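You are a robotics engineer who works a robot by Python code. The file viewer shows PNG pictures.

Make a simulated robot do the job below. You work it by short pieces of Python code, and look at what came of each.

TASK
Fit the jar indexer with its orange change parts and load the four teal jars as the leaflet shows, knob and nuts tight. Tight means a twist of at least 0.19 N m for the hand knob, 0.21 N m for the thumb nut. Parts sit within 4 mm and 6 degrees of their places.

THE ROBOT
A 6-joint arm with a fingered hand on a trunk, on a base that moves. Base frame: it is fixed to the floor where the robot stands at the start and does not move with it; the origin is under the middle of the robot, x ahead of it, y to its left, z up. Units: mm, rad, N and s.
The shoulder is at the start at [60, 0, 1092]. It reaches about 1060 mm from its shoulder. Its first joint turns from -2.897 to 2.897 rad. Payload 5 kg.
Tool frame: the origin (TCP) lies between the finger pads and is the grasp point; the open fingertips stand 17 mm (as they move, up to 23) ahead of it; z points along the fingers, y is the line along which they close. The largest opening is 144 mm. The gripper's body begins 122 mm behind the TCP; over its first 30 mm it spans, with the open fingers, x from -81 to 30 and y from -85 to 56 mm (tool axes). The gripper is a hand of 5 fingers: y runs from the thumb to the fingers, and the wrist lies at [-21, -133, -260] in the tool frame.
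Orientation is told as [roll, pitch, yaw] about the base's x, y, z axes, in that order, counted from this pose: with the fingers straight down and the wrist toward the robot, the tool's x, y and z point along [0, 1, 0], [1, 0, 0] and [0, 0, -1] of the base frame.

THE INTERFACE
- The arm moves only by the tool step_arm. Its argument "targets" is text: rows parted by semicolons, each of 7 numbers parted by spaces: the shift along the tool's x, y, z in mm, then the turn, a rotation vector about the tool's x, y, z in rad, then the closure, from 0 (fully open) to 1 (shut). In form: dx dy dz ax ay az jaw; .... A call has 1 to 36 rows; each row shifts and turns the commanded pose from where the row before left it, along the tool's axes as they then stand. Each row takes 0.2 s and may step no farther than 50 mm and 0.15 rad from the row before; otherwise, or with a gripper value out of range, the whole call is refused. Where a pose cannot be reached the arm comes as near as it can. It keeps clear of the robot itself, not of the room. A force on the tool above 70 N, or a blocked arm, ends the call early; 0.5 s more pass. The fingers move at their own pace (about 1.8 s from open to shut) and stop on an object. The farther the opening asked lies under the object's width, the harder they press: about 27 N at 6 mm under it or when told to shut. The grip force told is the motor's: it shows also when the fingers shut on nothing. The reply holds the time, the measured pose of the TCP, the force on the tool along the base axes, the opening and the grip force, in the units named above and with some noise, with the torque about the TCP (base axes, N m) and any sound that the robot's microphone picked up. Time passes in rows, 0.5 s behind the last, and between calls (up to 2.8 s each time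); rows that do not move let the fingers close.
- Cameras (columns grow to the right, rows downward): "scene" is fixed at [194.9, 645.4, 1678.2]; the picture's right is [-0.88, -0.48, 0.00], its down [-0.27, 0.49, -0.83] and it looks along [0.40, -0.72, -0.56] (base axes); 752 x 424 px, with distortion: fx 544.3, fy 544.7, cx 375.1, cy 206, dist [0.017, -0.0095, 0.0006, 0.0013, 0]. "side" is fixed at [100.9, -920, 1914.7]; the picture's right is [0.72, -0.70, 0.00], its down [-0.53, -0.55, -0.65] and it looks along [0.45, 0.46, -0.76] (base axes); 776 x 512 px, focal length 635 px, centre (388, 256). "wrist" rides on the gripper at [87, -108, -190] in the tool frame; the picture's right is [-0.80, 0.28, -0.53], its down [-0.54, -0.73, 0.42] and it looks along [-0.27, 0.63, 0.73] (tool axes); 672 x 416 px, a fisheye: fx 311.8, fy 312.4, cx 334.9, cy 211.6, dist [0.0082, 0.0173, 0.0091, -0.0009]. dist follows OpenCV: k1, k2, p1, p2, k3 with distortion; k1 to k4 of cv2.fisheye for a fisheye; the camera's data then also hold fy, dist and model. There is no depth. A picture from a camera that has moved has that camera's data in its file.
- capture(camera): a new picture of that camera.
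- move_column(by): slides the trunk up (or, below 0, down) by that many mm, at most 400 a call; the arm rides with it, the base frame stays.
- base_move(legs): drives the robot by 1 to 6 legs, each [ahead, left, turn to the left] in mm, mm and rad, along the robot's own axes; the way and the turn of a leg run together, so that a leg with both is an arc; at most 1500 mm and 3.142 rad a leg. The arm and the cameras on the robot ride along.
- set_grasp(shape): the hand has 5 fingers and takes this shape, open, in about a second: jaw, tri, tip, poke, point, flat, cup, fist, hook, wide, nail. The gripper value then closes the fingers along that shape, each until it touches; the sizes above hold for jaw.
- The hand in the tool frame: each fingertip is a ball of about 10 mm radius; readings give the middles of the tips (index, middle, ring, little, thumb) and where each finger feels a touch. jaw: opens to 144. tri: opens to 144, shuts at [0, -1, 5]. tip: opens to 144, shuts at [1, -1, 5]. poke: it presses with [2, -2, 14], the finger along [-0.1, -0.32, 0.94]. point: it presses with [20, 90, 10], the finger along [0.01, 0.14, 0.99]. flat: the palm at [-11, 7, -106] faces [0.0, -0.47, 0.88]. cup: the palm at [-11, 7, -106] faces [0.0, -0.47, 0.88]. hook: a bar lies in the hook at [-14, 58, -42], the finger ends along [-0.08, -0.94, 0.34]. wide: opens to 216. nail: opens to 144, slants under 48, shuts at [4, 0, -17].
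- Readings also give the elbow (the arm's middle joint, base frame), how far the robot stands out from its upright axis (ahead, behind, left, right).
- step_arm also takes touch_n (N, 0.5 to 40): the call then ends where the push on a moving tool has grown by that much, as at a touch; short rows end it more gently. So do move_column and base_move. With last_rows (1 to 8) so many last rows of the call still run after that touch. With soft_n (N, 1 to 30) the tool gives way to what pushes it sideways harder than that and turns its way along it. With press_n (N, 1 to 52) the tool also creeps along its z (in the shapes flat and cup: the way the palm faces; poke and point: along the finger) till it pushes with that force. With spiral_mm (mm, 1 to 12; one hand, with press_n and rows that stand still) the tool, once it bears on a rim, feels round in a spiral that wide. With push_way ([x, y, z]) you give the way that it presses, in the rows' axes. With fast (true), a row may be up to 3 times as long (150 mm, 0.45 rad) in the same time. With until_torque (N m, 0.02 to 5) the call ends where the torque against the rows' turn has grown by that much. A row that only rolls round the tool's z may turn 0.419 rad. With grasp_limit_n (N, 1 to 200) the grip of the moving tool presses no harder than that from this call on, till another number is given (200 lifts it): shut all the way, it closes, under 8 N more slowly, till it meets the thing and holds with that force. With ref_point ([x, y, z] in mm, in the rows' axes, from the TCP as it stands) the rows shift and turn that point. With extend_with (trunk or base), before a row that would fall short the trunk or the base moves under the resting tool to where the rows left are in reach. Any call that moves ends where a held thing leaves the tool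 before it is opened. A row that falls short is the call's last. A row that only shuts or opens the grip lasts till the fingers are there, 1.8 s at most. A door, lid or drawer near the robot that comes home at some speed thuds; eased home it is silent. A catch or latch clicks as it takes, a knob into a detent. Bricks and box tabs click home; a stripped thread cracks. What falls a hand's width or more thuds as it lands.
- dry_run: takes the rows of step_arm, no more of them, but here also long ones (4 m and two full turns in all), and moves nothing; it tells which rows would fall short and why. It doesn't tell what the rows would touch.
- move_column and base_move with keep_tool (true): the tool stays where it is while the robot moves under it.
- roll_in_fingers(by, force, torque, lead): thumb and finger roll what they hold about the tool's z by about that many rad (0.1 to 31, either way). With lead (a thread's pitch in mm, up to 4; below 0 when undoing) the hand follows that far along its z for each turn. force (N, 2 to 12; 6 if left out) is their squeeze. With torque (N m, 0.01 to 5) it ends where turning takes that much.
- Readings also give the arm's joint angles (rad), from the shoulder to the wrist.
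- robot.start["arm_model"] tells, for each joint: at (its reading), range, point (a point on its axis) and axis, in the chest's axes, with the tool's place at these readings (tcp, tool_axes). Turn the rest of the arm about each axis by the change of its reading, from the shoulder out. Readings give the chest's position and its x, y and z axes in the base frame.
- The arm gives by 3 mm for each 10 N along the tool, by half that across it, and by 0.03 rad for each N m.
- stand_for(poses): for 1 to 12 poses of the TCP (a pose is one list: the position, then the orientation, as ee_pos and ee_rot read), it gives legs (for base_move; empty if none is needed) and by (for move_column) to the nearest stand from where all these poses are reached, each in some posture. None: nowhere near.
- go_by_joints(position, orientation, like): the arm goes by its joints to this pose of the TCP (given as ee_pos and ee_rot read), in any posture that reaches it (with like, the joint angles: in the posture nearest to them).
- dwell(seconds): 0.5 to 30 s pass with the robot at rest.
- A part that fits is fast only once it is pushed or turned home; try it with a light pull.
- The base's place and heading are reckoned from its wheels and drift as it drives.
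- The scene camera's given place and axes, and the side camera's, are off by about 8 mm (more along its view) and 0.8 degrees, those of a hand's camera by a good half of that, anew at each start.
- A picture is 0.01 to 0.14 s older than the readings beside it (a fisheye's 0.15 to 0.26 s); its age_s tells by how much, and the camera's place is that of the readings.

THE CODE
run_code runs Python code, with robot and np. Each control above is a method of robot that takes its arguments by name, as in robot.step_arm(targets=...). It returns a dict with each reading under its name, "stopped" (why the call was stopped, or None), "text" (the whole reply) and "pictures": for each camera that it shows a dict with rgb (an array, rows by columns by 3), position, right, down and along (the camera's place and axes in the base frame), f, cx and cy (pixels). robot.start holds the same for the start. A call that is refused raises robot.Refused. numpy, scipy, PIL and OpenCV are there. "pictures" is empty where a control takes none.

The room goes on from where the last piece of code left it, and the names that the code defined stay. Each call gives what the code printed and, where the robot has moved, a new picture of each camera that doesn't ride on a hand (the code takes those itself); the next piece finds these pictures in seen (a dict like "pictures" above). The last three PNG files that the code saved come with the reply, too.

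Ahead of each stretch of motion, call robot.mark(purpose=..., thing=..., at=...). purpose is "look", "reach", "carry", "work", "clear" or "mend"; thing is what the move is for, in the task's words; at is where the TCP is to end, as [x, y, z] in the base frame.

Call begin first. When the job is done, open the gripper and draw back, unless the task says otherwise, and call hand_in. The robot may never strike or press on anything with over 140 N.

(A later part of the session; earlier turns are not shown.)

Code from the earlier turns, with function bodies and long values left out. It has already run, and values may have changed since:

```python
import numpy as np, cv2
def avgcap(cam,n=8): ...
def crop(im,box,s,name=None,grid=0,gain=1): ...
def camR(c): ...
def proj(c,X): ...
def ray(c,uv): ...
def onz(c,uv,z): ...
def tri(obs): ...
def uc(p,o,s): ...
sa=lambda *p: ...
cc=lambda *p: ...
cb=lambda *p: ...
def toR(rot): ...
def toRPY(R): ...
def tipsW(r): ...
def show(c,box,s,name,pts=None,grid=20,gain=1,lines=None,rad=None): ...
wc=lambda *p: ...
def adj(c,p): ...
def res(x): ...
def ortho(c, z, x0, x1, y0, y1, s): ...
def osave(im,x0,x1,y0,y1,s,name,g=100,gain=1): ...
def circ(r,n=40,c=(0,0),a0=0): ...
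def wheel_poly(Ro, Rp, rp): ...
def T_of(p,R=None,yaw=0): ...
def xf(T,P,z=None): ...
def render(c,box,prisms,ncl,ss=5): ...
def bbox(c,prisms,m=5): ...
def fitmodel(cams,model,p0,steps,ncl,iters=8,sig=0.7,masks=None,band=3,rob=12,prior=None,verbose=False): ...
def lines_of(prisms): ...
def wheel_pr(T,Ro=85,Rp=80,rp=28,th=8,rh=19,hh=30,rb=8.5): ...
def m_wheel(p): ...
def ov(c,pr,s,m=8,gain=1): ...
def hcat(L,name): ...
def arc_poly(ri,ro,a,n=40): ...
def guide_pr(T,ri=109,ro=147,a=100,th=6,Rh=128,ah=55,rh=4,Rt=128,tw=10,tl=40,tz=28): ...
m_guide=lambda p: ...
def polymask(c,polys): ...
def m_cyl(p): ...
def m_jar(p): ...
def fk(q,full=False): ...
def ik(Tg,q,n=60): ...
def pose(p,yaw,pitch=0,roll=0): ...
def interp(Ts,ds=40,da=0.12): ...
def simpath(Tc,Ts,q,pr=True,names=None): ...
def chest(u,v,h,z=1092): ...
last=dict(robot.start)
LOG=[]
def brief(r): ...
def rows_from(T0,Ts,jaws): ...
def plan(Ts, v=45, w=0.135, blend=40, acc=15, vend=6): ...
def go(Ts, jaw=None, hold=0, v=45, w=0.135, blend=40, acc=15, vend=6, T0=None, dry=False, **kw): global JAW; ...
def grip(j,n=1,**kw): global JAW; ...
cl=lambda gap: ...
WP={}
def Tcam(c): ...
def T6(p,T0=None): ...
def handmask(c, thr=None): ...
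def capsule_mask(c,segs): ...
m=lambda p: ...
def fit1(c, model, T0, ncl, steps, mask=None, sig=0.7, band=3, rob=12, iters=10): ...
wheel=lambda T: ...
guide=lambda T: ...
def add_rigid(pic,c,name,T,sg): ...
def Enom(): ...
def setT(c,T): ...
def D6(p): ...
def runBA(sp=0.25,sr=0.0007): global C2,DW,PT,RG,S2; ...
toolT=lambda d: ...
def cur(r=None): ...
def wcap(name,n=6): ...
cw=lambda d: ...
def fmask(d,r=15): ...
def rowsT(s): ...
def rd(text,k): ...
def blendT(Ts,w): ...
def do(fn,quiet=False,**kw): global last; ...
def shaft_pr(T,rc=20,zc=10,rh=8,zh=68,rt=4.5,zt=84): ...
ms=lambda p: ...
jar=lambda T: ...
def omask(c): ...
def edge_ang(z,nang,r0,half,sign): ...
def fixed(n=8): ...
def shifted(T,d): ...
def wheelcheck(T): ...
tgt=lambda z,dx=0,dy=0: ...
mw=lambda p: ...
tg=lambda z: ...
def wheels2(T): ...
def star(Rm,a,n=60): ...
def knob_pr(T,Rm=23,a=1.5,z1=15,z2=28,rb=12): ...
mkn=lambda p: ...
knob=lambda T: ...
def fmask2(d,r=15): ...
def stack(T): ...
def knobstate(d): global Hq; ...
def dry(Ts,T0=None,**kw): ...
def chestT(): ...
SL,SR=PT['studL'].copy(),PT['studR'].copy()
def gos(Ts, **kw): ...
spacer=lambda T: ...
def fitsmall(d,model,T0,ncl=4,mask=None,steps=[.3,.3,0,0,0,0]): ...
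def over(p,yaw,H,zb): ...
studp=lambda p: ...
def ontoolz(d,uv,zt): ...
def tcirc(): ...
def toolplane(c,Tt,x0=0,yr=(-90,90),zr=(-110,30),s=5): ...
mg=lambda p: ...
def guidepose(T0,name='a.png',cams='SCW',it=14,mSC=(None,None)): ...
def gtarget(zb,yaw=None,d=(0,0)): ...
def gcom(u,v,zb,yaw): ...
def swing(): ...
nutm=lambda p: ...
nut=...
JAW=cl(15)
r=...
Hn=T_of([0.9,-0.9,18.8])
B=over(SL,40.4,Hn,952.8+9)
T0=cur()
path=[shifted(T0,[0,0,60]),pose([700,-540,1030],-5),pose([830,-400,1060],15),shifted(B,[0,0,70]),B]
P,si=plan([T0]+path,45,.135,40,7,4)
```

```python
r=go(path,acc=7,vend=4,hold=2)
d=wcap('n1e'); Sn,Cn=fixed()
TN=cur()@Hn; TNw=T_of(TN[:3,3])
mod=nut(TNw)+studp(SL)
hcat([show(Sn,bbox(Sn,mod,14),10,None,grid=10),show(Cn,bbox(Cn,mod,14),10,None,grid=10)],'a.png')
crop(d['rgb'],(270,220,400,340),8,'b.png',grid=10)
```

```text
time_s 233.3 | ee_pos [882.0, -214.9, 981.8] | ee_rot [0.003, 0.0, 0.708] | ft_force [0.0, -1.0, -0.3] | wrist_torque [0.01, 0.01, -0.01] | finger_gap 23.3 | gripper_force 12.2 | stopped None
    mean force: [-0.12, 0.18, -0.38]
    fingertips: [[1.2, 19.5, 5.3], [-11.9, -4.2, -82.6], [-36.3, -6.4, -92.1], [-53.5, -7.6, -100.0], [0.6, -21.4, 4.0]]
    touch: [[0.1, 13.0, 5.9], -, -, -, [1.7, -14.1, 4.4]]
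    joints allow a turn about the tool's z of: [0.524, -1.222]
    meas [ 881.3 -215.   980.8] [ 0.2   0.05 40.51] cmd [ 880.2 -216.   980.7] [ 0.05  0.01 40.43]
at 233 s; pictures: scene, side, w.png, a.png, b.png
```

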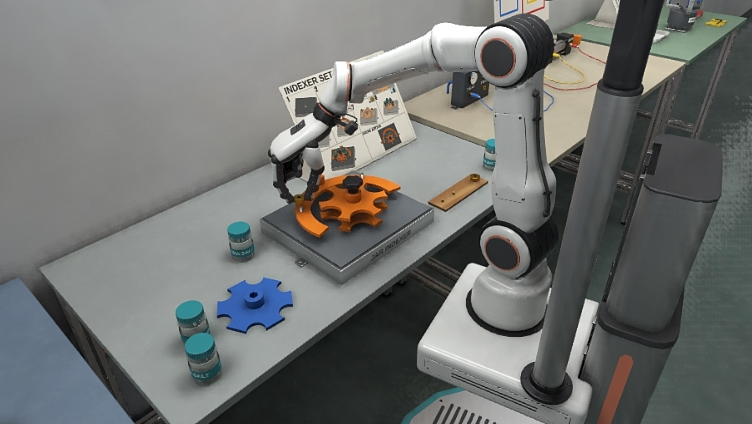

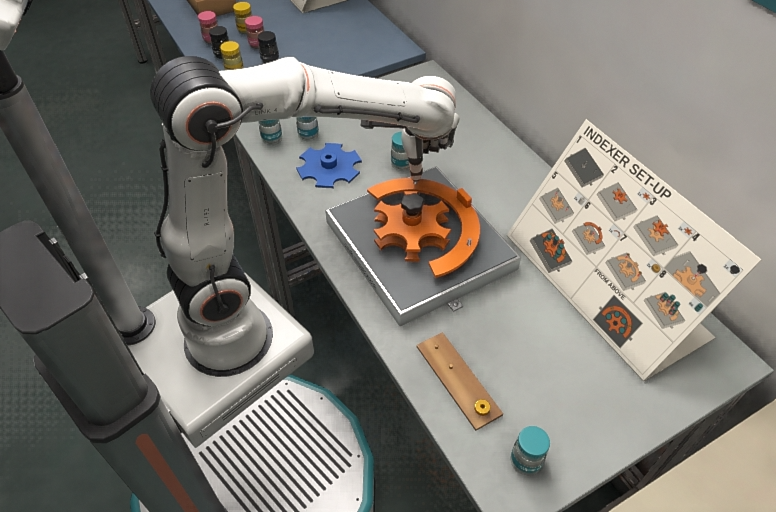

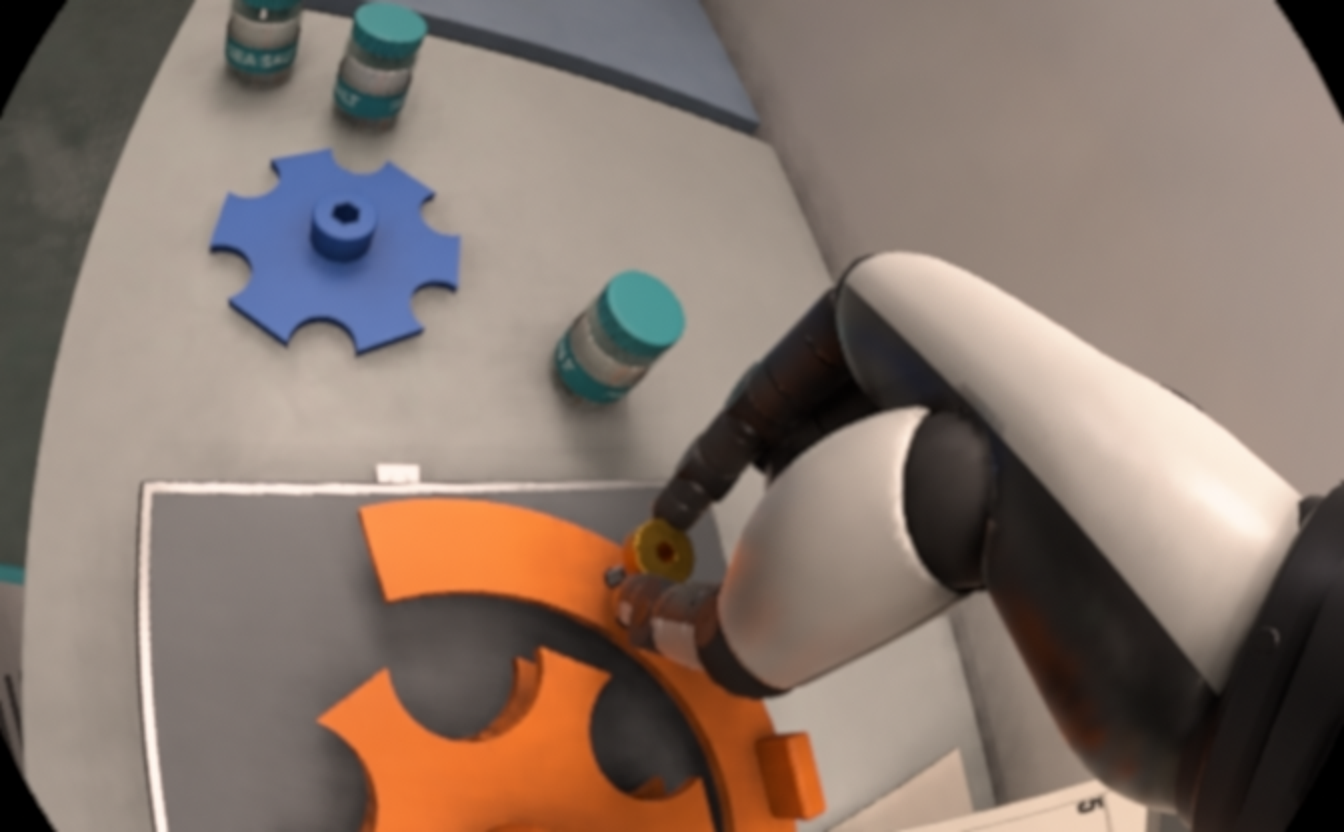

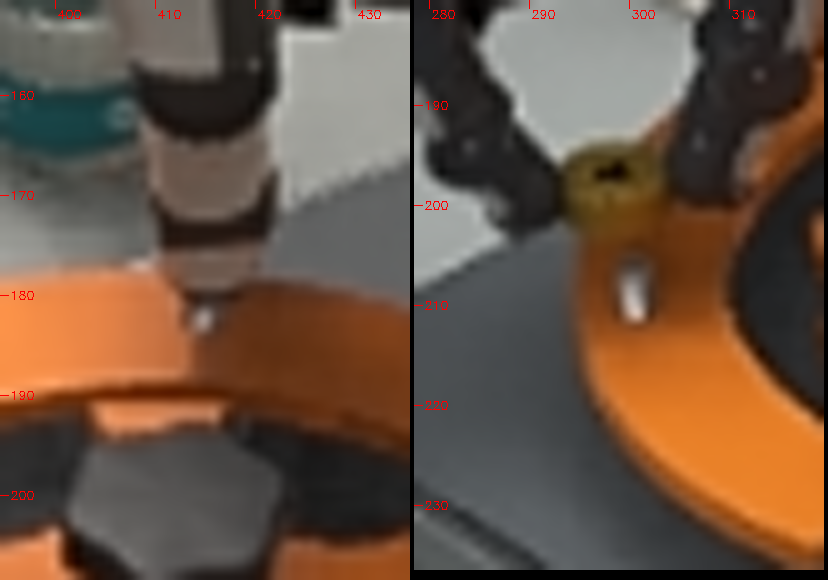

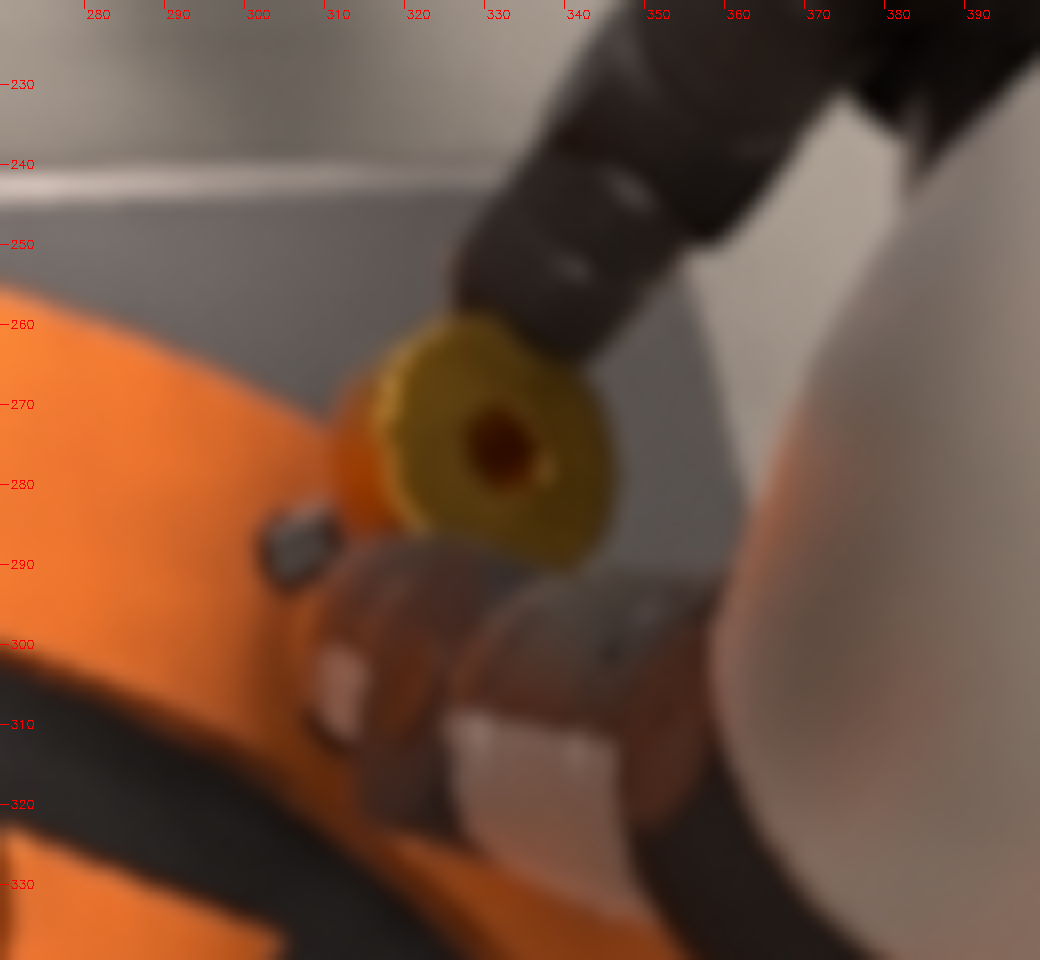

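```python
dc=cw(d)
Tt=d['T']; print(Tt[:3,3])
X=ontoolz(dc,np.array([[331.6,275.2]]),4.2); print('nut top centre (wrist)',X, np.linalg.inv(Tt)@np.r_[X,1])
print('stud base',onz(dc,np.array([[305.5,288.6]]),938.2))
print('stud proj',proj(dc,np.array([[*SL[:2],938.2],[*SL[:2],952.8]])))
st=lambda p:[(T_of([p[0],p[1],938.2]),circ(4,16),0,14.6,1,1)]
TNw=T_of([X[0],X[1],X[2]-15])
mod=nut(TNw)+st(SL)
hcat([show(dc,(285,245,360,310),10,None,lines=lines_of(mod),grid=10,gain=1.5),show(Cn,(285,185,320,220),18,None,lines=lines_of(mod),grid=10,gain=1.5)],'a.png')
hcat([show(dc,(285,245,360,310),10,None,grid=10,gain=2),show(Cn,(285,185,320,220),18,None,grid=10,gain=2)],'b.png')
```

```text
[ 880.59145381 -215.13470457  979.78863129]
nut top centre (wrist) [ 881.01760967 -214.12739786  975.58883023] [0.47368991 0.9849987  4.2        1.        ]
stud base [[ 876.90270167 -214.74712332  938.2       ]]
stud proj [[307.65802289 289.46820184]
 [315.83848833 285.60366265]]
at 233 s; pictures: a.png, b.png
```

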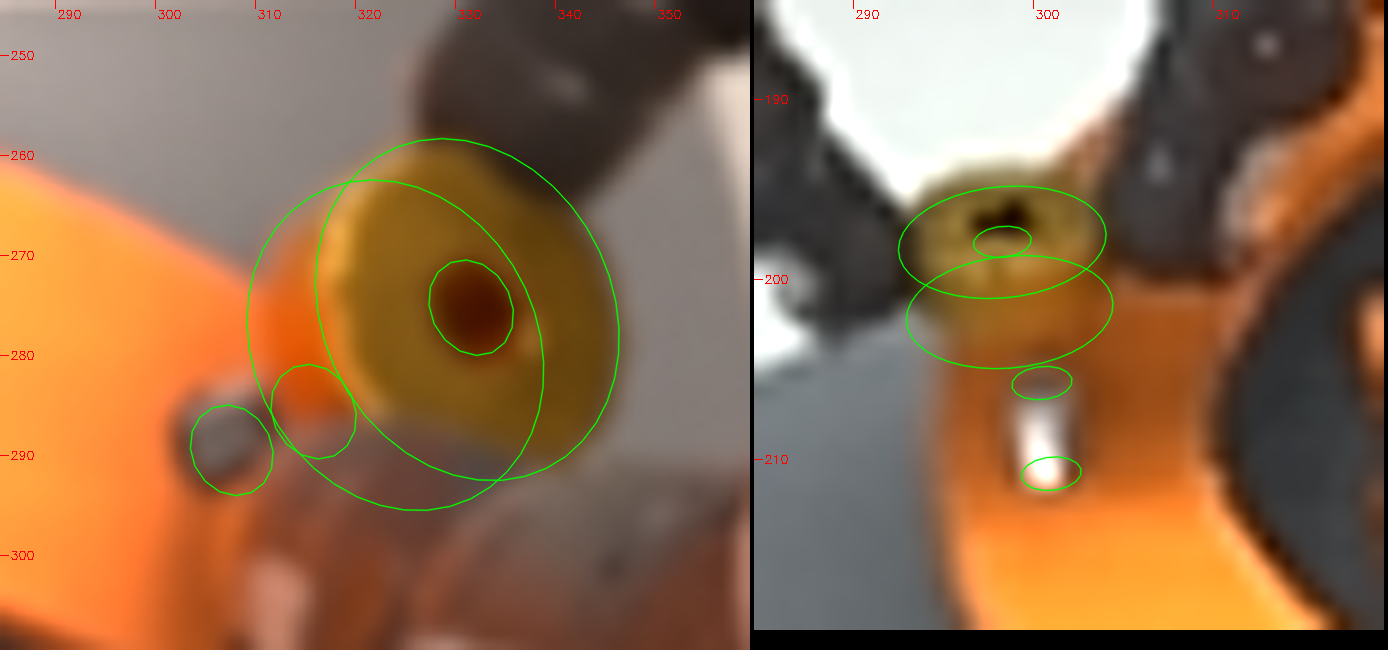

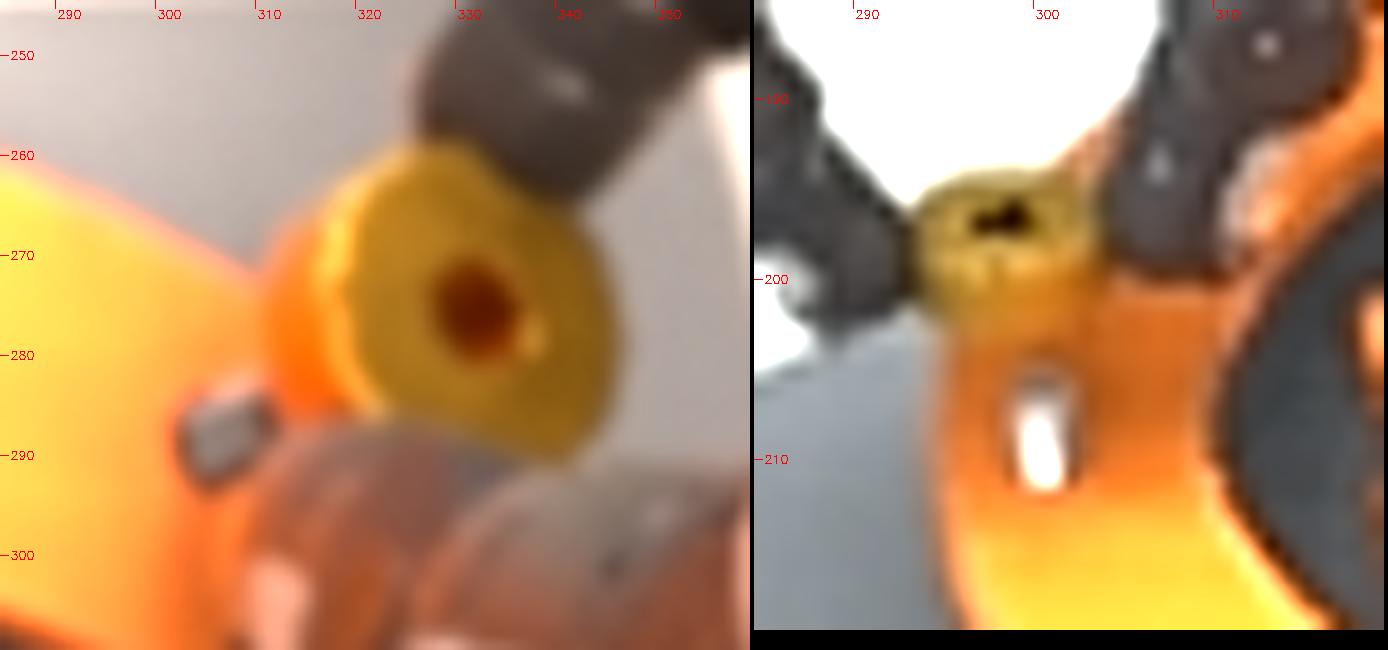

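```python
Xn,e=tri([(dc,np.array([[331.6,275.2]])),(Cn,np.array([[298.2,196.9]]))]); print('nut',Xn,e,np.linalg.inv(Tt)@np.r_[Xn,1])
Xs,e=tri([(dc,np.array([[305.8,288.6]])),(Cn,np.array([[300.4,210.6]]))]); print('stud base',Xs,e)
for zt in (1,2,3): 
    X=ontoolz(dc,np.array([[331.6,275.2]]),zt); print(zt,X,(np.linalg.inv(Tt)@np.r_[X,1]).round(1),proj(Cn,X[None]))
print(proj(Cn,np.array([[*SL[:2],938.2],[*SL[:2],952.8],[*SL[:2],978]])))
print(proj(Sn,np.array([[*SL[:2],938.2],[*SL[:2],952.8],[*SL[:2],978]])))
tips=np.array(last['fingertips']); print(proj(Sn,(Tt@np.r_[tips[4],1])[None,:3]),proj(Sn,(Tt@np.r_[tips[4]+[0,0,11],1])[None,:3]))
TN2=T_of([595.6,-658.5,882.2-15])
hcat([show(Sn,(400,160,430,190),20,None,grid=5,gain=1.3,lines=lines_of(st(SL))),show(Sn,(468,393,498,423),20,None,grid=5,lines=lines_of(nut(TN2)))],'a.png')
hcat([show(Cn,(460,165,490,195),20,None,grid=5,gain=1.3),show(Sn,(468,393,498,423),20,None,grid=5)],'b.png')
```

```text
nut [ 880.12038656 -214.05322724  978.17727402] [array([[ 0.9, -0.6]]), array([[0.3, 0.2]])] [1.12230907 0.34586661 1.61516824 1.        ]
stud base [ 877.83404862 -214.58642824  939.22183536] [array([[ 1. , -0.8]]), array([[0.4, 0.2]])]
1 [ 878.72189744 -214.21757429  978.79751972] [ 1.9 -0.8  1.   1. ] [[298.96968539 196.99797463]]
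2 [ 879.43930752 -214.18939416  977.79480426] [ 1.5 -0.3  2.   1. ] [[298.75148353 197.28259863]]
3 [ 880.15671759 -214.16121402  976.79208879] [1.  0.3 3.  1. ] [[298.53356084 197.56685803]]
[[300.99337986 210.7857855 ]
 [300.4712793  205.75013165]
 [299.55443327 196.9094483 ]]
[[415.03837727 182.61213887]
 [415.25469535 177.75609296]
 [415.63626632 169.19034486]]
[[415.02169552 175.89697806]] [[414.83596594 179.65809693]]
at 233 s; pictures: a.png, b.png
```

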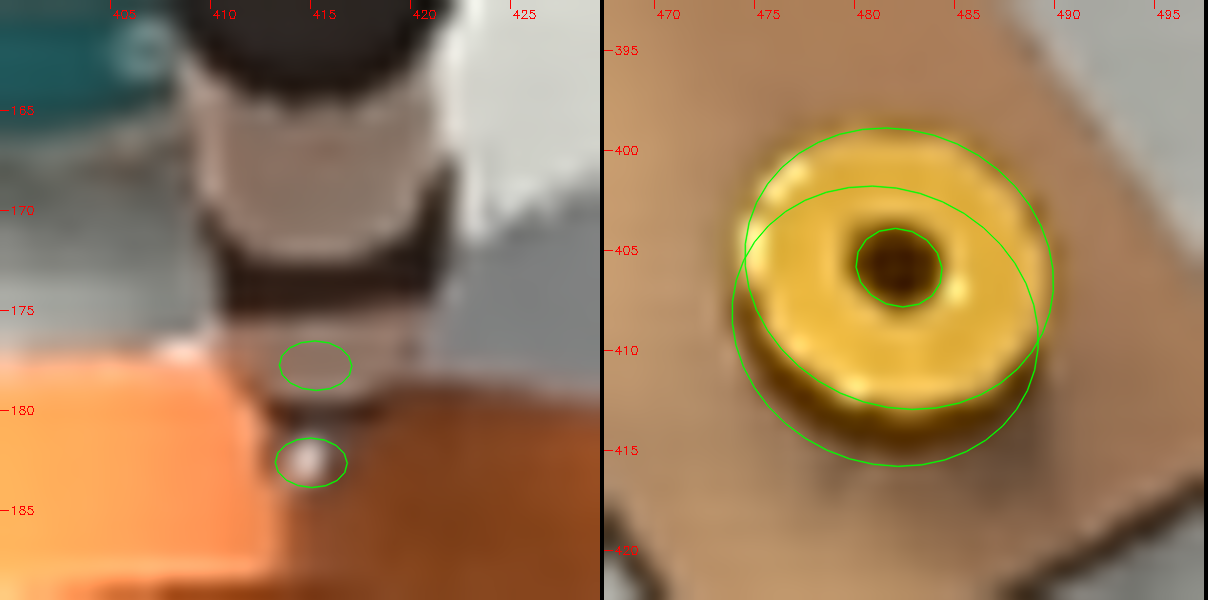

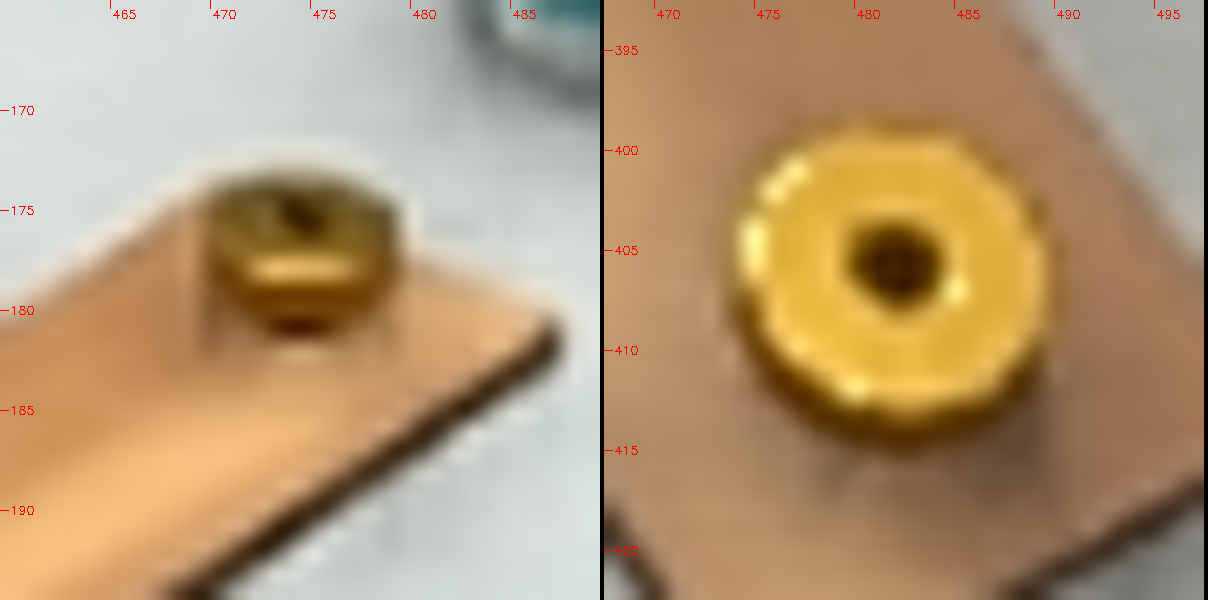

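```python
T0=cur()
P=[shifted(T0,[-1.4,-0.3,-2]),shifted(T0,[-2.2,-0.5,-4.5])]+[shifted(T0,[-2.2,-0.5,-4.5-1.1*k]) for k in range(1,15)]
r=do('step_arm',targets=rows_from(T0,P,[JAW]*len(P)),touch_n=2.5)
d=wcap('n1f'); Sn,Cn=fixed(); dc=cw(d)
hcat([show(dc,(285,245,360,310),10,None,grid=10,gain=1.7),show(Cn,(285,185,320,220),18,None,grid=10,gain=1.7)],'b.png')
```

```text
time_s 236.0 | ee_pos [877.8, -216.9, 969.4] | ee_rot [0.003, 0.0, 0.708] | ft_force [-0.8, 1.0, 0.8] | wrist_torque [0.03, -0.02, -0.01] | finger_gap 23.5 | gripper_force 11.9 | stopped stopped in row 11: the force on the tool changed by as much as was asked; the commanded pose now lies on the row's line, as far along as the tool got
    fingertips: [[1.2, 19.5, 5.3], [-11.9, -4.2, -82.6], [-34.8, -5.8, -92.4], [-53.5, -7.6, -100.0], [0.2, -23.8, 2.8]]
    touch: [[-0.9, 13.6, 4.6], -, -, -, [2.3, -14.5, 3.4]]
    joints allow a turn about the tool's z of: [0.524, -1.222]
    stopped in row 11: the force on the tool changed by as much as was asked; the commanded pose now lies on the row's line, as far along as the tool got
    meas [ 877.5 -216.6  970.2] [ 0.2  -0.01 40.54] cmd [ 877.5 -216.6  970.2] [ 0.2  -0.01 40.54]
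at 236 s; pictures: scene, side, w.png, b.png
```

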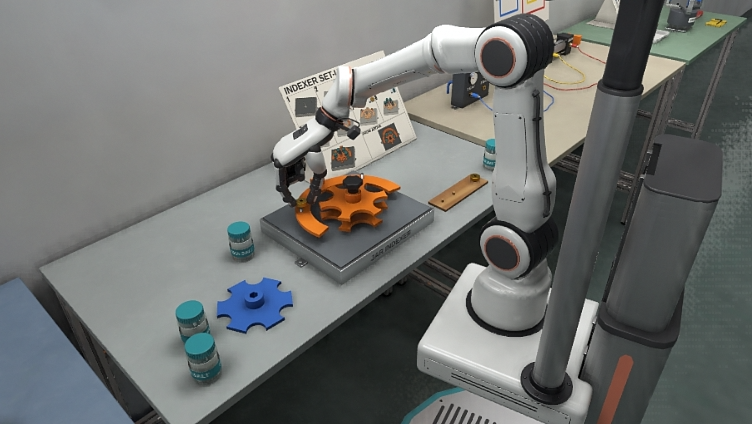

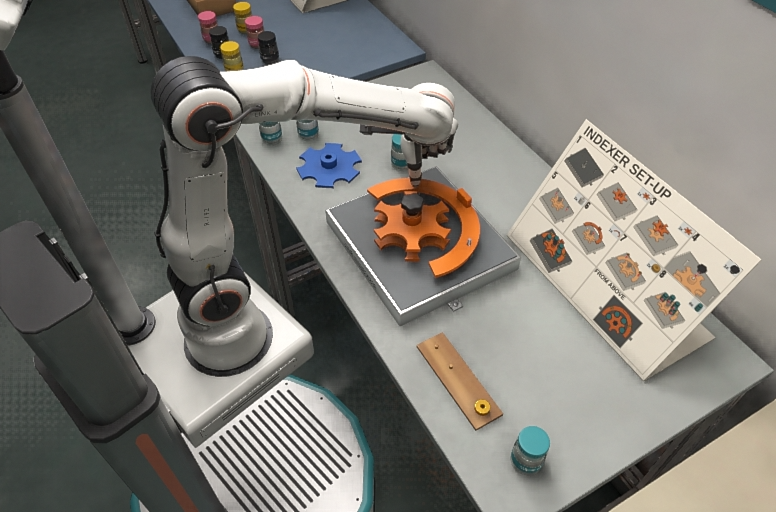

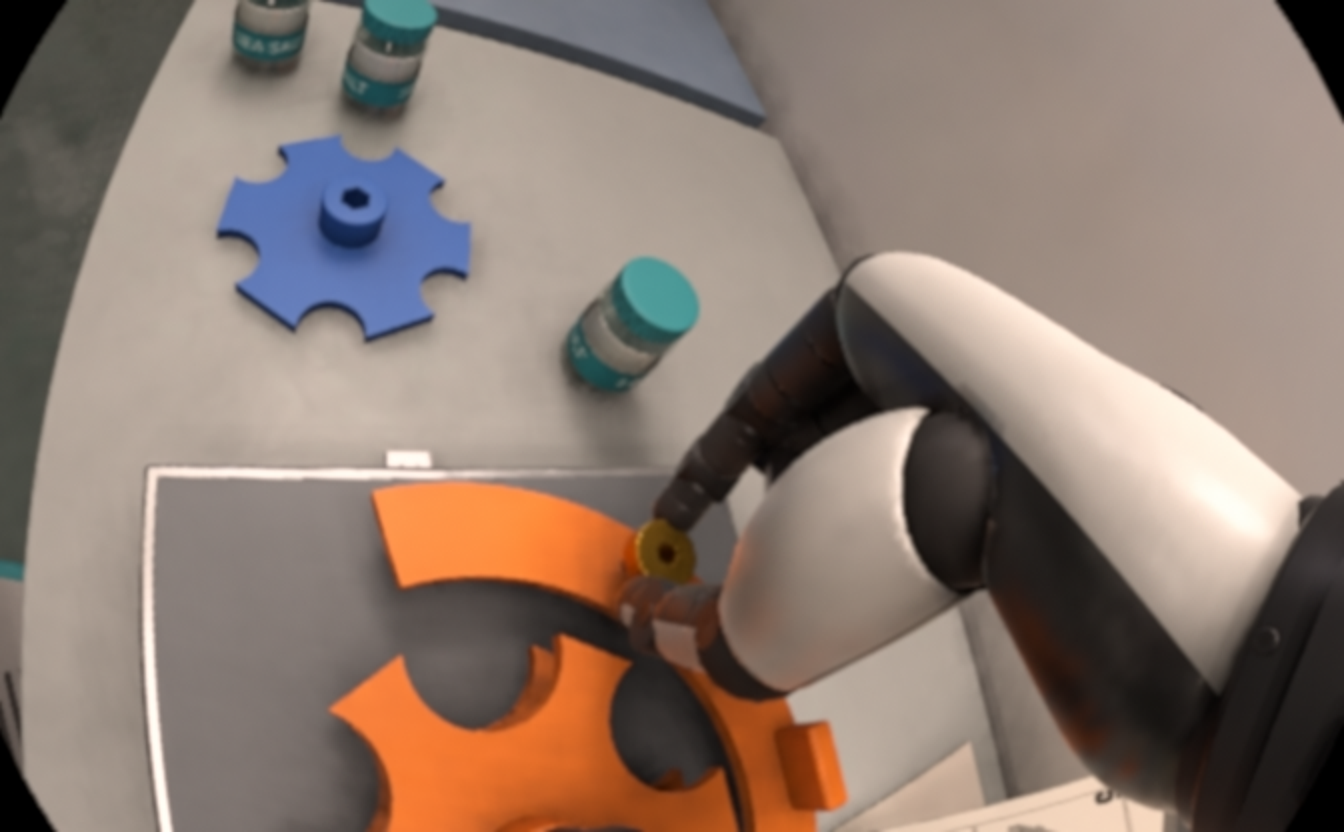

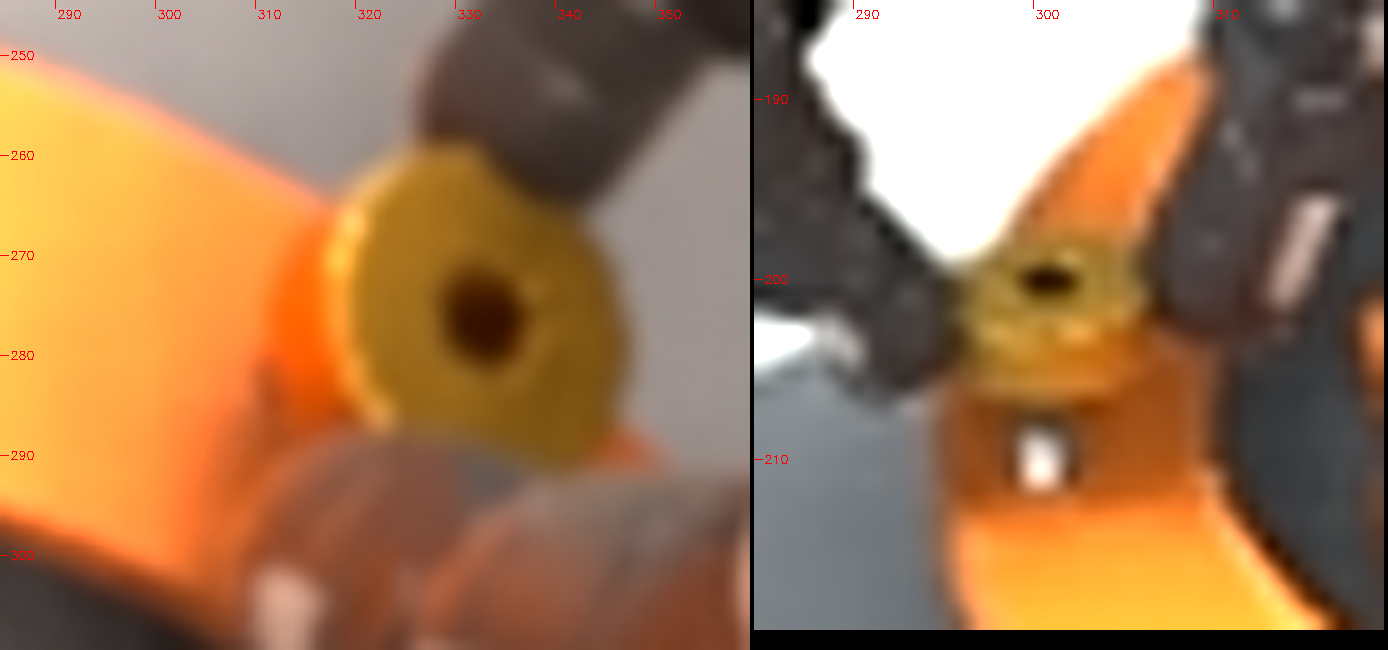

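```python
Tt=d['T']; print(Tt[:3,3])
Xn,e=tri([(dc,np.array([[332.7,276.3]])),(Cn,np.array([[300.9,200.4]]))]); print('nut',Xn,e,np.linalg.inv(Tt)@np.r_[Xn,1])
# guide corner and others, to tie the two wrist pictures together
d0=cw(WP['n1e'])
import cv2
def shift_between(a,b,z,box):
    xs=np.arange(box[0],box[1],0.5); ys=np.arange(box[2],box[3],0.5); G=np.stack(np.meshgrid(xs,ys),-1).reshape(-1,2); X=np.c_[G,np.full(len(G),z)]
    ims=[]
    for c in (a,b):
        uv=proj(c,X).reshape(len(ys),len(xs),2).astype(np.float32); im=cv2.remap(np.asarray(c['rgb'],np.float32),uv[...,0],uv[...,1],cv2.INTER_CUBIC); ims.append(im)
    g=[(im[...,0]-im[...,2])/ (im.sum(-1)+30) for im in ims]
    W=np.eye(2,3,dtype=np.float32); cc,W=cv2.findTransformECC(g[0].astype(np.float32),g[1].astype(np.float32),W,cv2.MOTION_TRANSLATION,(3,100,1e-6),None,5)
    return W[:,2]*0.5,cc,ims
s,cc,ims=shift_between(d0,dc,938.2,(790,850,-200,-145)); print(s,cc)
hcat([np.clip(i[::-1],0,255).astype(np.uint8).repeat(4,0).repeat(4,1) for i in ims]+[show(Sn,(400,165,430,195),15,None,grid=5,gain=1.3,lines=lines_of(st(SL)))],'a.png')
```

```text
[ 877.1927597  -216.33143368  970.98600622]
nut [ 876.18725555 -216.53417176  968.87923973] [array([[-0.4,  0.3]]), array([[-0.1, -0.1]])] [ 0.49092885 -0.8967848   2.10840514  1.        ]
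[1.8993342 0.9168857] 0.9990999956680222
at 236 s; pictures: a.png
```

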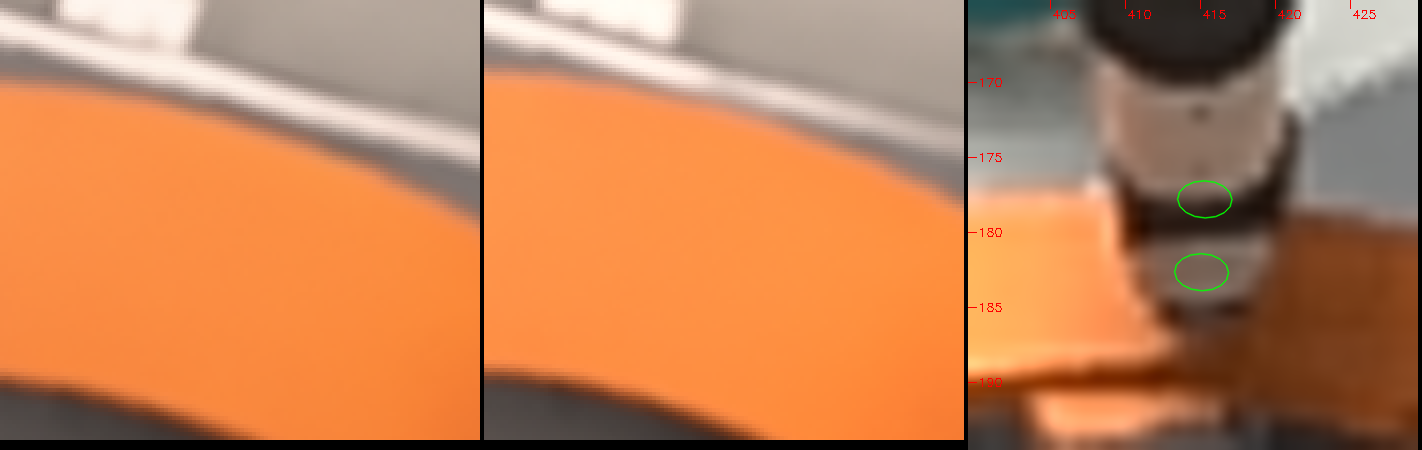

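```python
def relshift(a,b,patches,p0=(0,0,0)):
    # shift to add to camera b's place so that planar patches agree with camera a
    from scipy.optimize import least_squares
    from scipy.ndimage import map_coordinates,gaussian_filter
    feat=lambda c:gaussian_filter((np.asarray(c['rgb'],float)[...,0]-np.asarray(c['rgb'],float)[...,2])/(np.asarray(c['rgb'],float).sum(-1)+30),0.7)
    fa,fb=feat(a),feat(b); Xs=[]
    for (u,v,rad,z) in patches:
        G=np.array([(u+i,v+j) for i in range(-rad,rad+1) for j in range(-rad,rad+1)],float); Xs.append(onz(a,G,z))
    X=np.vstack(Xs); ua=proj(a,X); va=map_coordinates(fa,ua.T[::-1],order=1)
    def res(p):
        ub=proj(b,X-p); return map_coordinates(fb,ub.T[::-1],order=1)-va
    s=least_squares(res,np.array(p0,float)+1e-3,diff_step=None,loss='soft_l1',f_scale=0.02,x_scale=1)
    return s.x,np.sqrt(np.mean(s.fun**2))
pat=[(181,255,7,938.2),(193,299,7,938.2),(240,252,7,938.2),(280,258,7,938.2),(160,360,7,954.5),(193,336,7,954.5),(271,325,6,954.5),(304,339,6,954.5),(398,368,6,963)]
s,e=relshift(d0,dc,pat); print(s,e)
nut_in0=Xn_w=ontoolz(dc,np.array([[332.7,276.3]]),1.6)+s
print('nut top now in frame of first picture',nut_in0)
print('stud base in first picture',onz(d0,np.array([[305.8,288.6]]),938.2),onz(d0,np.array([[305.8,288.6]]),939.2))
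print('tool then',WP['n1e']['T'][:3,3],'now',Tt[:3,3]+s)
```

```text
[-1.12831205 -0.68885999 -1.64248125] 0.01030616430200035
nut top now in frame of first picture [ 875.13869167 -217.17309926  967.74514279]
stud base in first picture [[ 877.17389196 -214.84871693  938.2       ]] [[ 876.58995791 -214.86920203  939.2       ]]
tool then [ 880.59145381 -215.13470457  979.78863129] now [ 876.06444765 -217.02029367  969.34352497]
at 236 s; pictures: none, as the robot has not moved
```

```python
T0=cur(); dx=np.array([1.9,1.8,0])
P=[shifted(T0,dx*0.3+[0,0,1.2]),shifted(T0,dx*0.8+[0,0,1.6]),shifted(T0,dx+[0,0,1.2])]+[shifted(T0,dx+[0,0,1.2-0.9*k]) for k in range(1,15)]
r=do('step_arm',targets=rows_from(T0,P,[JAW]*len(P)),touch_n=3)
def nutlook(name,cbox=(285,185,320,220)):
    global d,dc,Sn,Cn
    d=wcap(name); Sn,Cn=fixed(); dc=cw(d)
    hcat([show(dc,(285,245,360,310),10,None,grid=10,gain=1.7),show(Cn,cbox,18,None,grid=10,gain=1.7)],'b.png')
nutlook('n1g')
s,e=relshift(d0,dc,pat); print(s,e,'tool now',d['T'][:3,3]+s)
```

```text
time_s 240.2 | ee_pos [880.7, -214.1, 960.6] | ee_rot [0.003, 0.0, 0.708] | ft_force [-0.5, 0.3, 0.4] | wrist_torque [0.02, -0.03, 0.0] | finger_gap 23.3 | gripper_force 11.8 | stopped stopped in row 17: the force on the tool changed by as much as was asked; the commanded pose now lies on the row's line, as far along as the tool got
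    fingertips: [[1.3, 18.2, 4.8], [-11.9, -4.2, -82.6], [-34.8, -5.8, -92.4], [-53.5, -7.6, -100.0], [-0.3, -22.3, 3.6]]
    touch: [[-0.5, 12.0, 4.8], -, -, -, [2.5, -14.9, 3.5]]
    joints allow a turn about the tool's z of: [0.524, -1.396]
    stopped in row 17: the force on the tool changed by as much as was asked; the commanded pose now lies on the row's line, as far along as the tool got
    meas [ 880.1 -214.7  960.4] [ 0.17 -0.04 40.52] cmd [ 880.1 -214.7  960.4] [ 0.17 -0.04 40.52]
[-0.90516123  0.19908974 -0.84798834] 0.01613889136386444 tool now [ 878.66814475 -215.01899679  959.3492893 ]
at 240 s; pictures: scene, side, w.png, b.png
```

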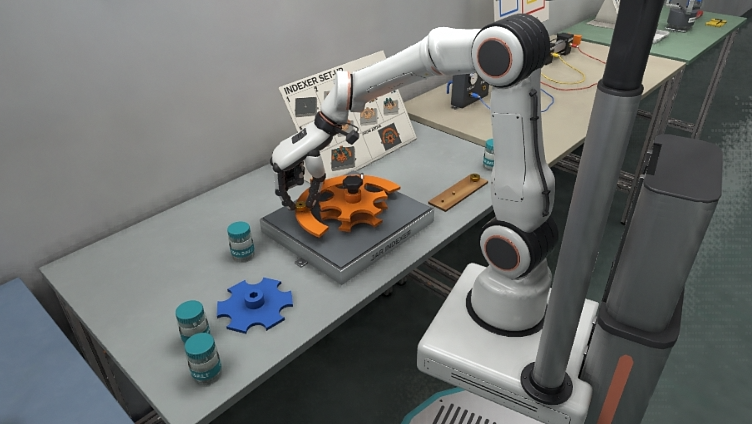

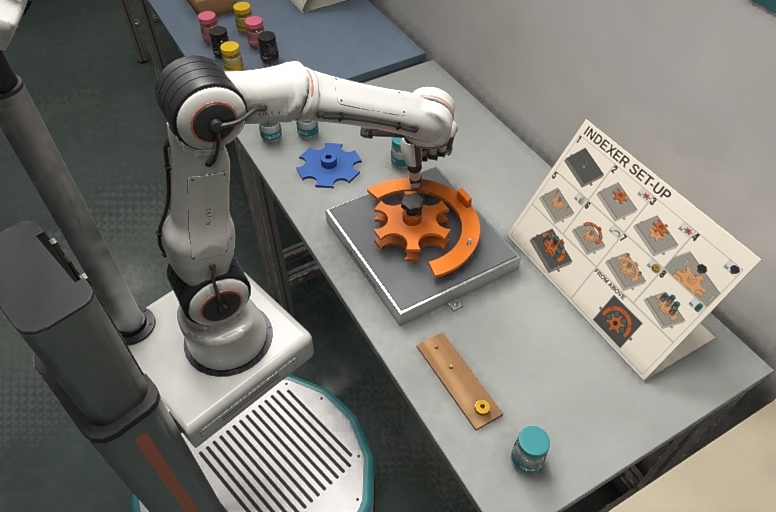

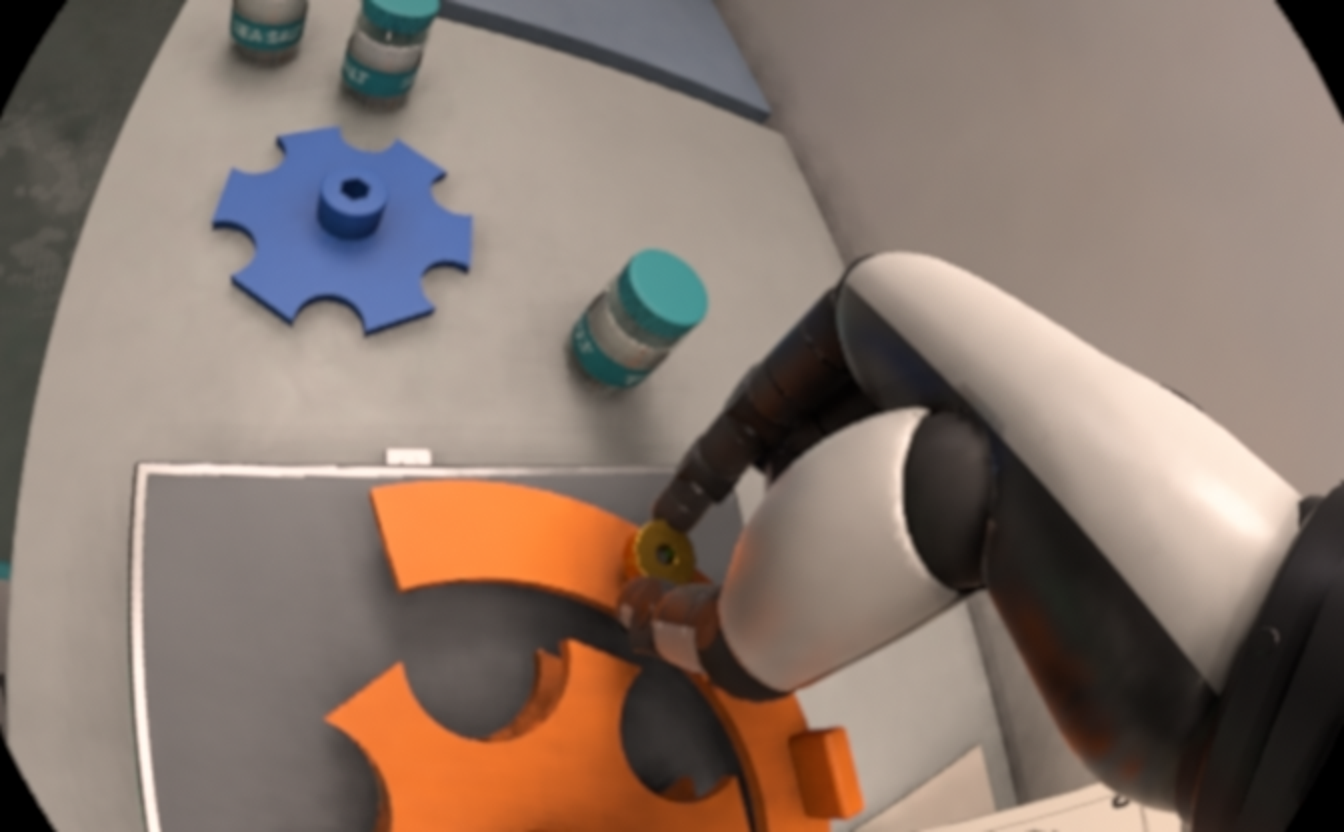

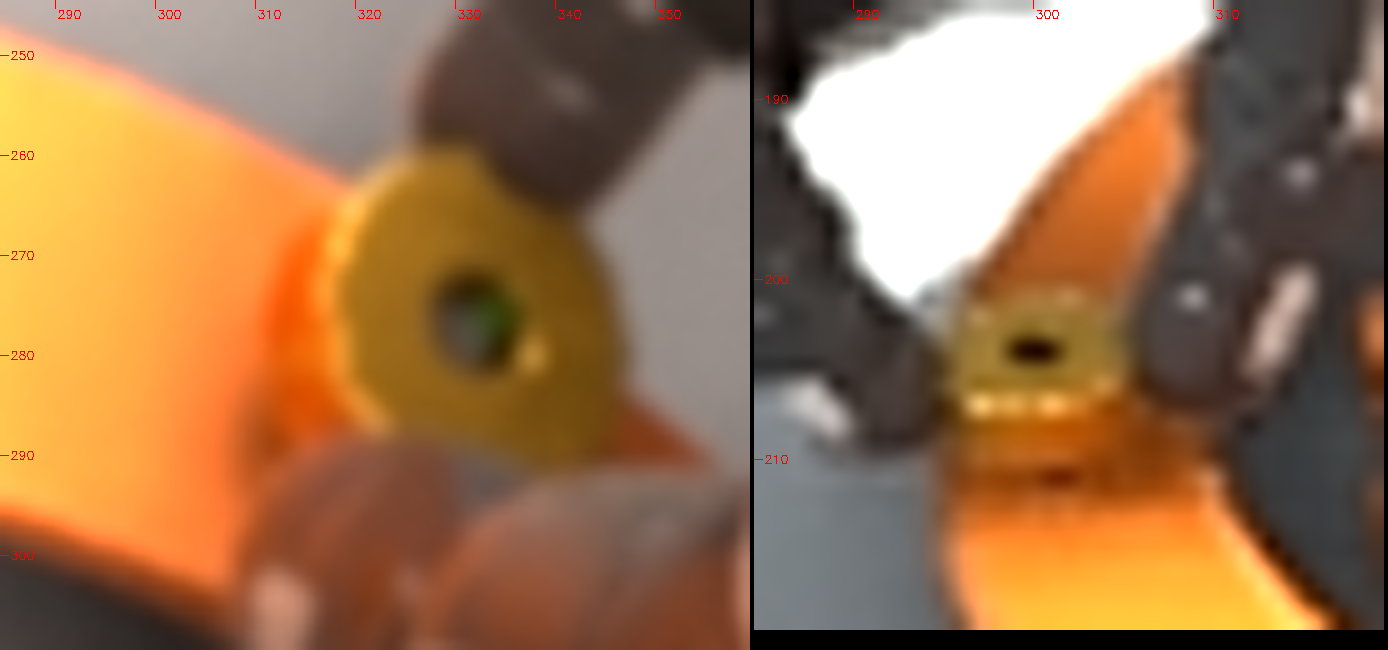

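```python
for i,(fn,kw,t) in enumerate(LOG):
    if fn=='roll_in_fingers' or 'until_torque' in kw or 'press_n' in kw:
        print(i,fn,{k:(v if k!='targets' else v[:60]) for k,v in kw.items()}); L=t.split('\n'); print('   ',' | '.join(l for l in L if not any(l.startswith(s) for s in('joint angles','elbow','trunk','robot x','stands','chest')))); print()
```

```text
24 step_arm {'targets': '0.598 -1.001 0.007 -0.00450 -0.00460 -0.00218 0.7917; 0.000 ', 'press_n': 4}
    time_s: 60.1 | ee_pos: [782.9, -299.2, 1012.4] | ee_rot: [-0.005, -0.001, -0.001] | ft_force: [-0.9, -0.2, -0.7] | mean force: [-0.23, 0.13, -0.61] | wrist_torque: [0.01, 0.01, 0.02] | finger_gap: 41.4 | gripper_force: 12.7 | shape: tip | fingertips: [[-0.2, 30.3, 5.0], [-11.9, -4.0, -83.2], [-36.0, -5.7, -94.0], [-52.7, -7.6, -100.1], [0.4, -32.4, 4.0]] | touch: [[-0.3, 22.6, 5.5], -, -, -, [-0.8, -22.8, 5.0]] | joints allow a turn about the tool's z of: [4.189, -1.745]

25 step_arm {'targets': '0 0 0 0 0 0 0.7917; 0 0 0 0 0 0 0.7917; 0 0 0 0 0 0 0.7917; ', 'press_n': 3}
    time_s: 61.5 | ee_pos: [783.8, -299.1, 1008.9] | ee_rot: [-0.005, -0.001, -0.001] | ft_force: [-1.4, 0.8, 2.8] | mean force: [-1.03, 0.69, 1.41] | wrist_torque: [-0.01, 0.05, 0.01] | finger_gap: 40.7 | gripper_force: 14.2 | shape: tip | fingertips: [[0.0, 29.0, 5.3], [-11.9, -4.0, -83.2], [-36.0, -5.7, -94.0], [-52.7, -7.6, -100.1], [0.4, -32.4, 4.0]] | touch: [[-0.8, 21.6, 6.7], -, -, -, [-1.2, -22.5, 4.8]] | joints allow a turn about the tool's z of: [4.189, -1.745]

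26 roll_in_fingers {'by': 6.3, 'force': 8, 'torque': 0.3, 'lead': 1.5}
    time_s: 82.0 | ee_pos: [784.7, -298.7, 1005.9] | ee_rot: [-0.005, -0.001, -0.001] | ft_force: [-0.4, -0.1, 0.4] | wrist_torque: [0.0, 0.03, -0.04] | finger_gap: 44.0 | gripper_force: 0.0 | shape: tip | fingertips: [[11.0, 33.0, 5.8], [-12.4, -3.5, -72.5], [-36.2, -8.3, -82.8], [-52.2, -9.5, -92.4], [-13.4, -31.4, 3.5]] | fingers rolled: 6.283 | strokes: 10

27 roll_in_fingers {'by': 19, 'force': 8, 'torque': 0.3, 'lead': 1.5}
    time_s: 140.3 | ee_pos: [794.8, -323.0, 1006.7] | ee_rot: [0.039, -0.008, -2.217] | ft_force: [4.3, -0.1, 0.3] | mean force: [5.55, 0.89, 0.32] | wrist_torque: [-0.02, -0.01, -0.09] | finger_gap: 8.3 | gripper_force: 8.6 | shape: tip | fingertips: [[3.8, -4.2, 2.8], [-12.2, -2.9, -83.0], [-36.1, -5.9, -92.8], [-53.3, -7.5, -100.5], [2.8, -23.2, 2.8]] | touch: [-, -, -, -, [-4.5, -18.0, 3.9]] | fingers rolled: 11.572 | strokes: 15 | stopped: the grip shut on nothing

32 step_arm {'targets': '0 0 0 0 0 0.015 0.7639; 0 0 0 0 0 0.015 0.7639; 0 0 0 0 0 0.', 'until_torque': 0.3, 'ref_point': [0, 0.7, 0]}
    time_s: 149.5 | ee_pos: [784.7, -298.9, 1004.9] | ee_rot: [-0.002, 0.0, -2.016] | ft_force: [1.0, 0.2, -0.6] | wrist_torque: [-0.01, 0.03, 0.28] | finger_gap: 37.2 | gripper_force: 14.6 | shape: tri | fingertips: [[13.5, 27.2, 5.1], [-12.6, 29.6, 5.0], [-36.1, -5.9, -92.9], [-52.8, -7.9, -100.0], [-1.6, -30.9, 3.7]] | touch: [[8.7, 20.6, 5.2], [-9.9, 23.1, 5.8], -, -, [-1.2, -20.9, 5.0]] | joints allow a turn about the tool's z of: [2.094, -3.84] | stopped in row 9: the torque grew by the amount asked; the commanded pose is now the measured one
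at 240 s; pictures: none, as the robot has not moved
```

```python
robot.mark(purpose='work',thing='first thumb nut',at=[float(x) for x in shifted(cur(),[0,0,-3.5])[:3,3]])
r=do('roll_in_fingers',by=20,force=9,lead=1.25)
print(r['text'])
nutlook('n1h')
s,e=relshift(d0,dc,pat); print(s,e,'tool now',d['T'][:3,3]+s)
```

```text
time_s 299.5 | ee_pos [878.8, -215.0, 956.1] | ee_rot [0.0, -0.001, 0.703] | ft_force [0.4, 0.1, -0.3] | wrist_torque [0.0, 0.0, 0.03] | finger_gap 29.8 | gripper_force 0.0 | stopped None
    fingertips: [[8.2, 23.5, 5.6], [-12.0, -3.7, -73.0], [-34.8, -7.7, -83.3], [-51.4, -10.1, -92.1], [-6.7, -24.3, 4.1]]
    fingers rolled: 20.054
    strokes: 30
    meas [ 878.3 -214.8  956.1] [-0.01 -0.05 40.32] cmd [ 878.3 -214.8  956.1] [-0.01 -0.05 40.32]
time_s: 299.5
ee_pos: [878.8, -215.0, 956.1]
ee_rot: [0.0, -0.001, 0.703]
ft_force: [0.4, 0.1, -0.3]
wrist_torque: [0.0, 0.0, 0.03]
finger_gap: 29.8
gripper_force: 0.0
shape: tip
fingertips: [[8.2, 23.5, 5.6], [-12.0, -3.7, -73.0], [-34.8, -7.7, -83.3], [-51.4, -10.1, -92.1], [-6.7, -24.3, 4.1]]
joint angles: [0.239, 0.084, 0.0, 2.016, 0.522, 0.911, -1.665]
elbow: [424.3, -231.2, 1386.1]
trunk travel left (down, up): [-450.0, 140.0]
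robot x, y, heading: [303.5, -217.6, 0.004]
stands out: [661.0, 319.0, 319.0, 319.0]
chest position: [301.2, -215.0, 1041.1]
chest axes: [[1.0, 0.0041, -0.0008], [-0.0041, 1.0, -0.0002], [0.0008, 0.0002, 1.0]]
fingers rolled: 20.054
strokes: 30
[ 1.00256247 -1.00145783 -0.64387229] 0.013928643532308344 tool now [ 878.78142195 -215.57919797  955.35862002]
at 299 s; pictures: scene, side, w.png, b.png
```

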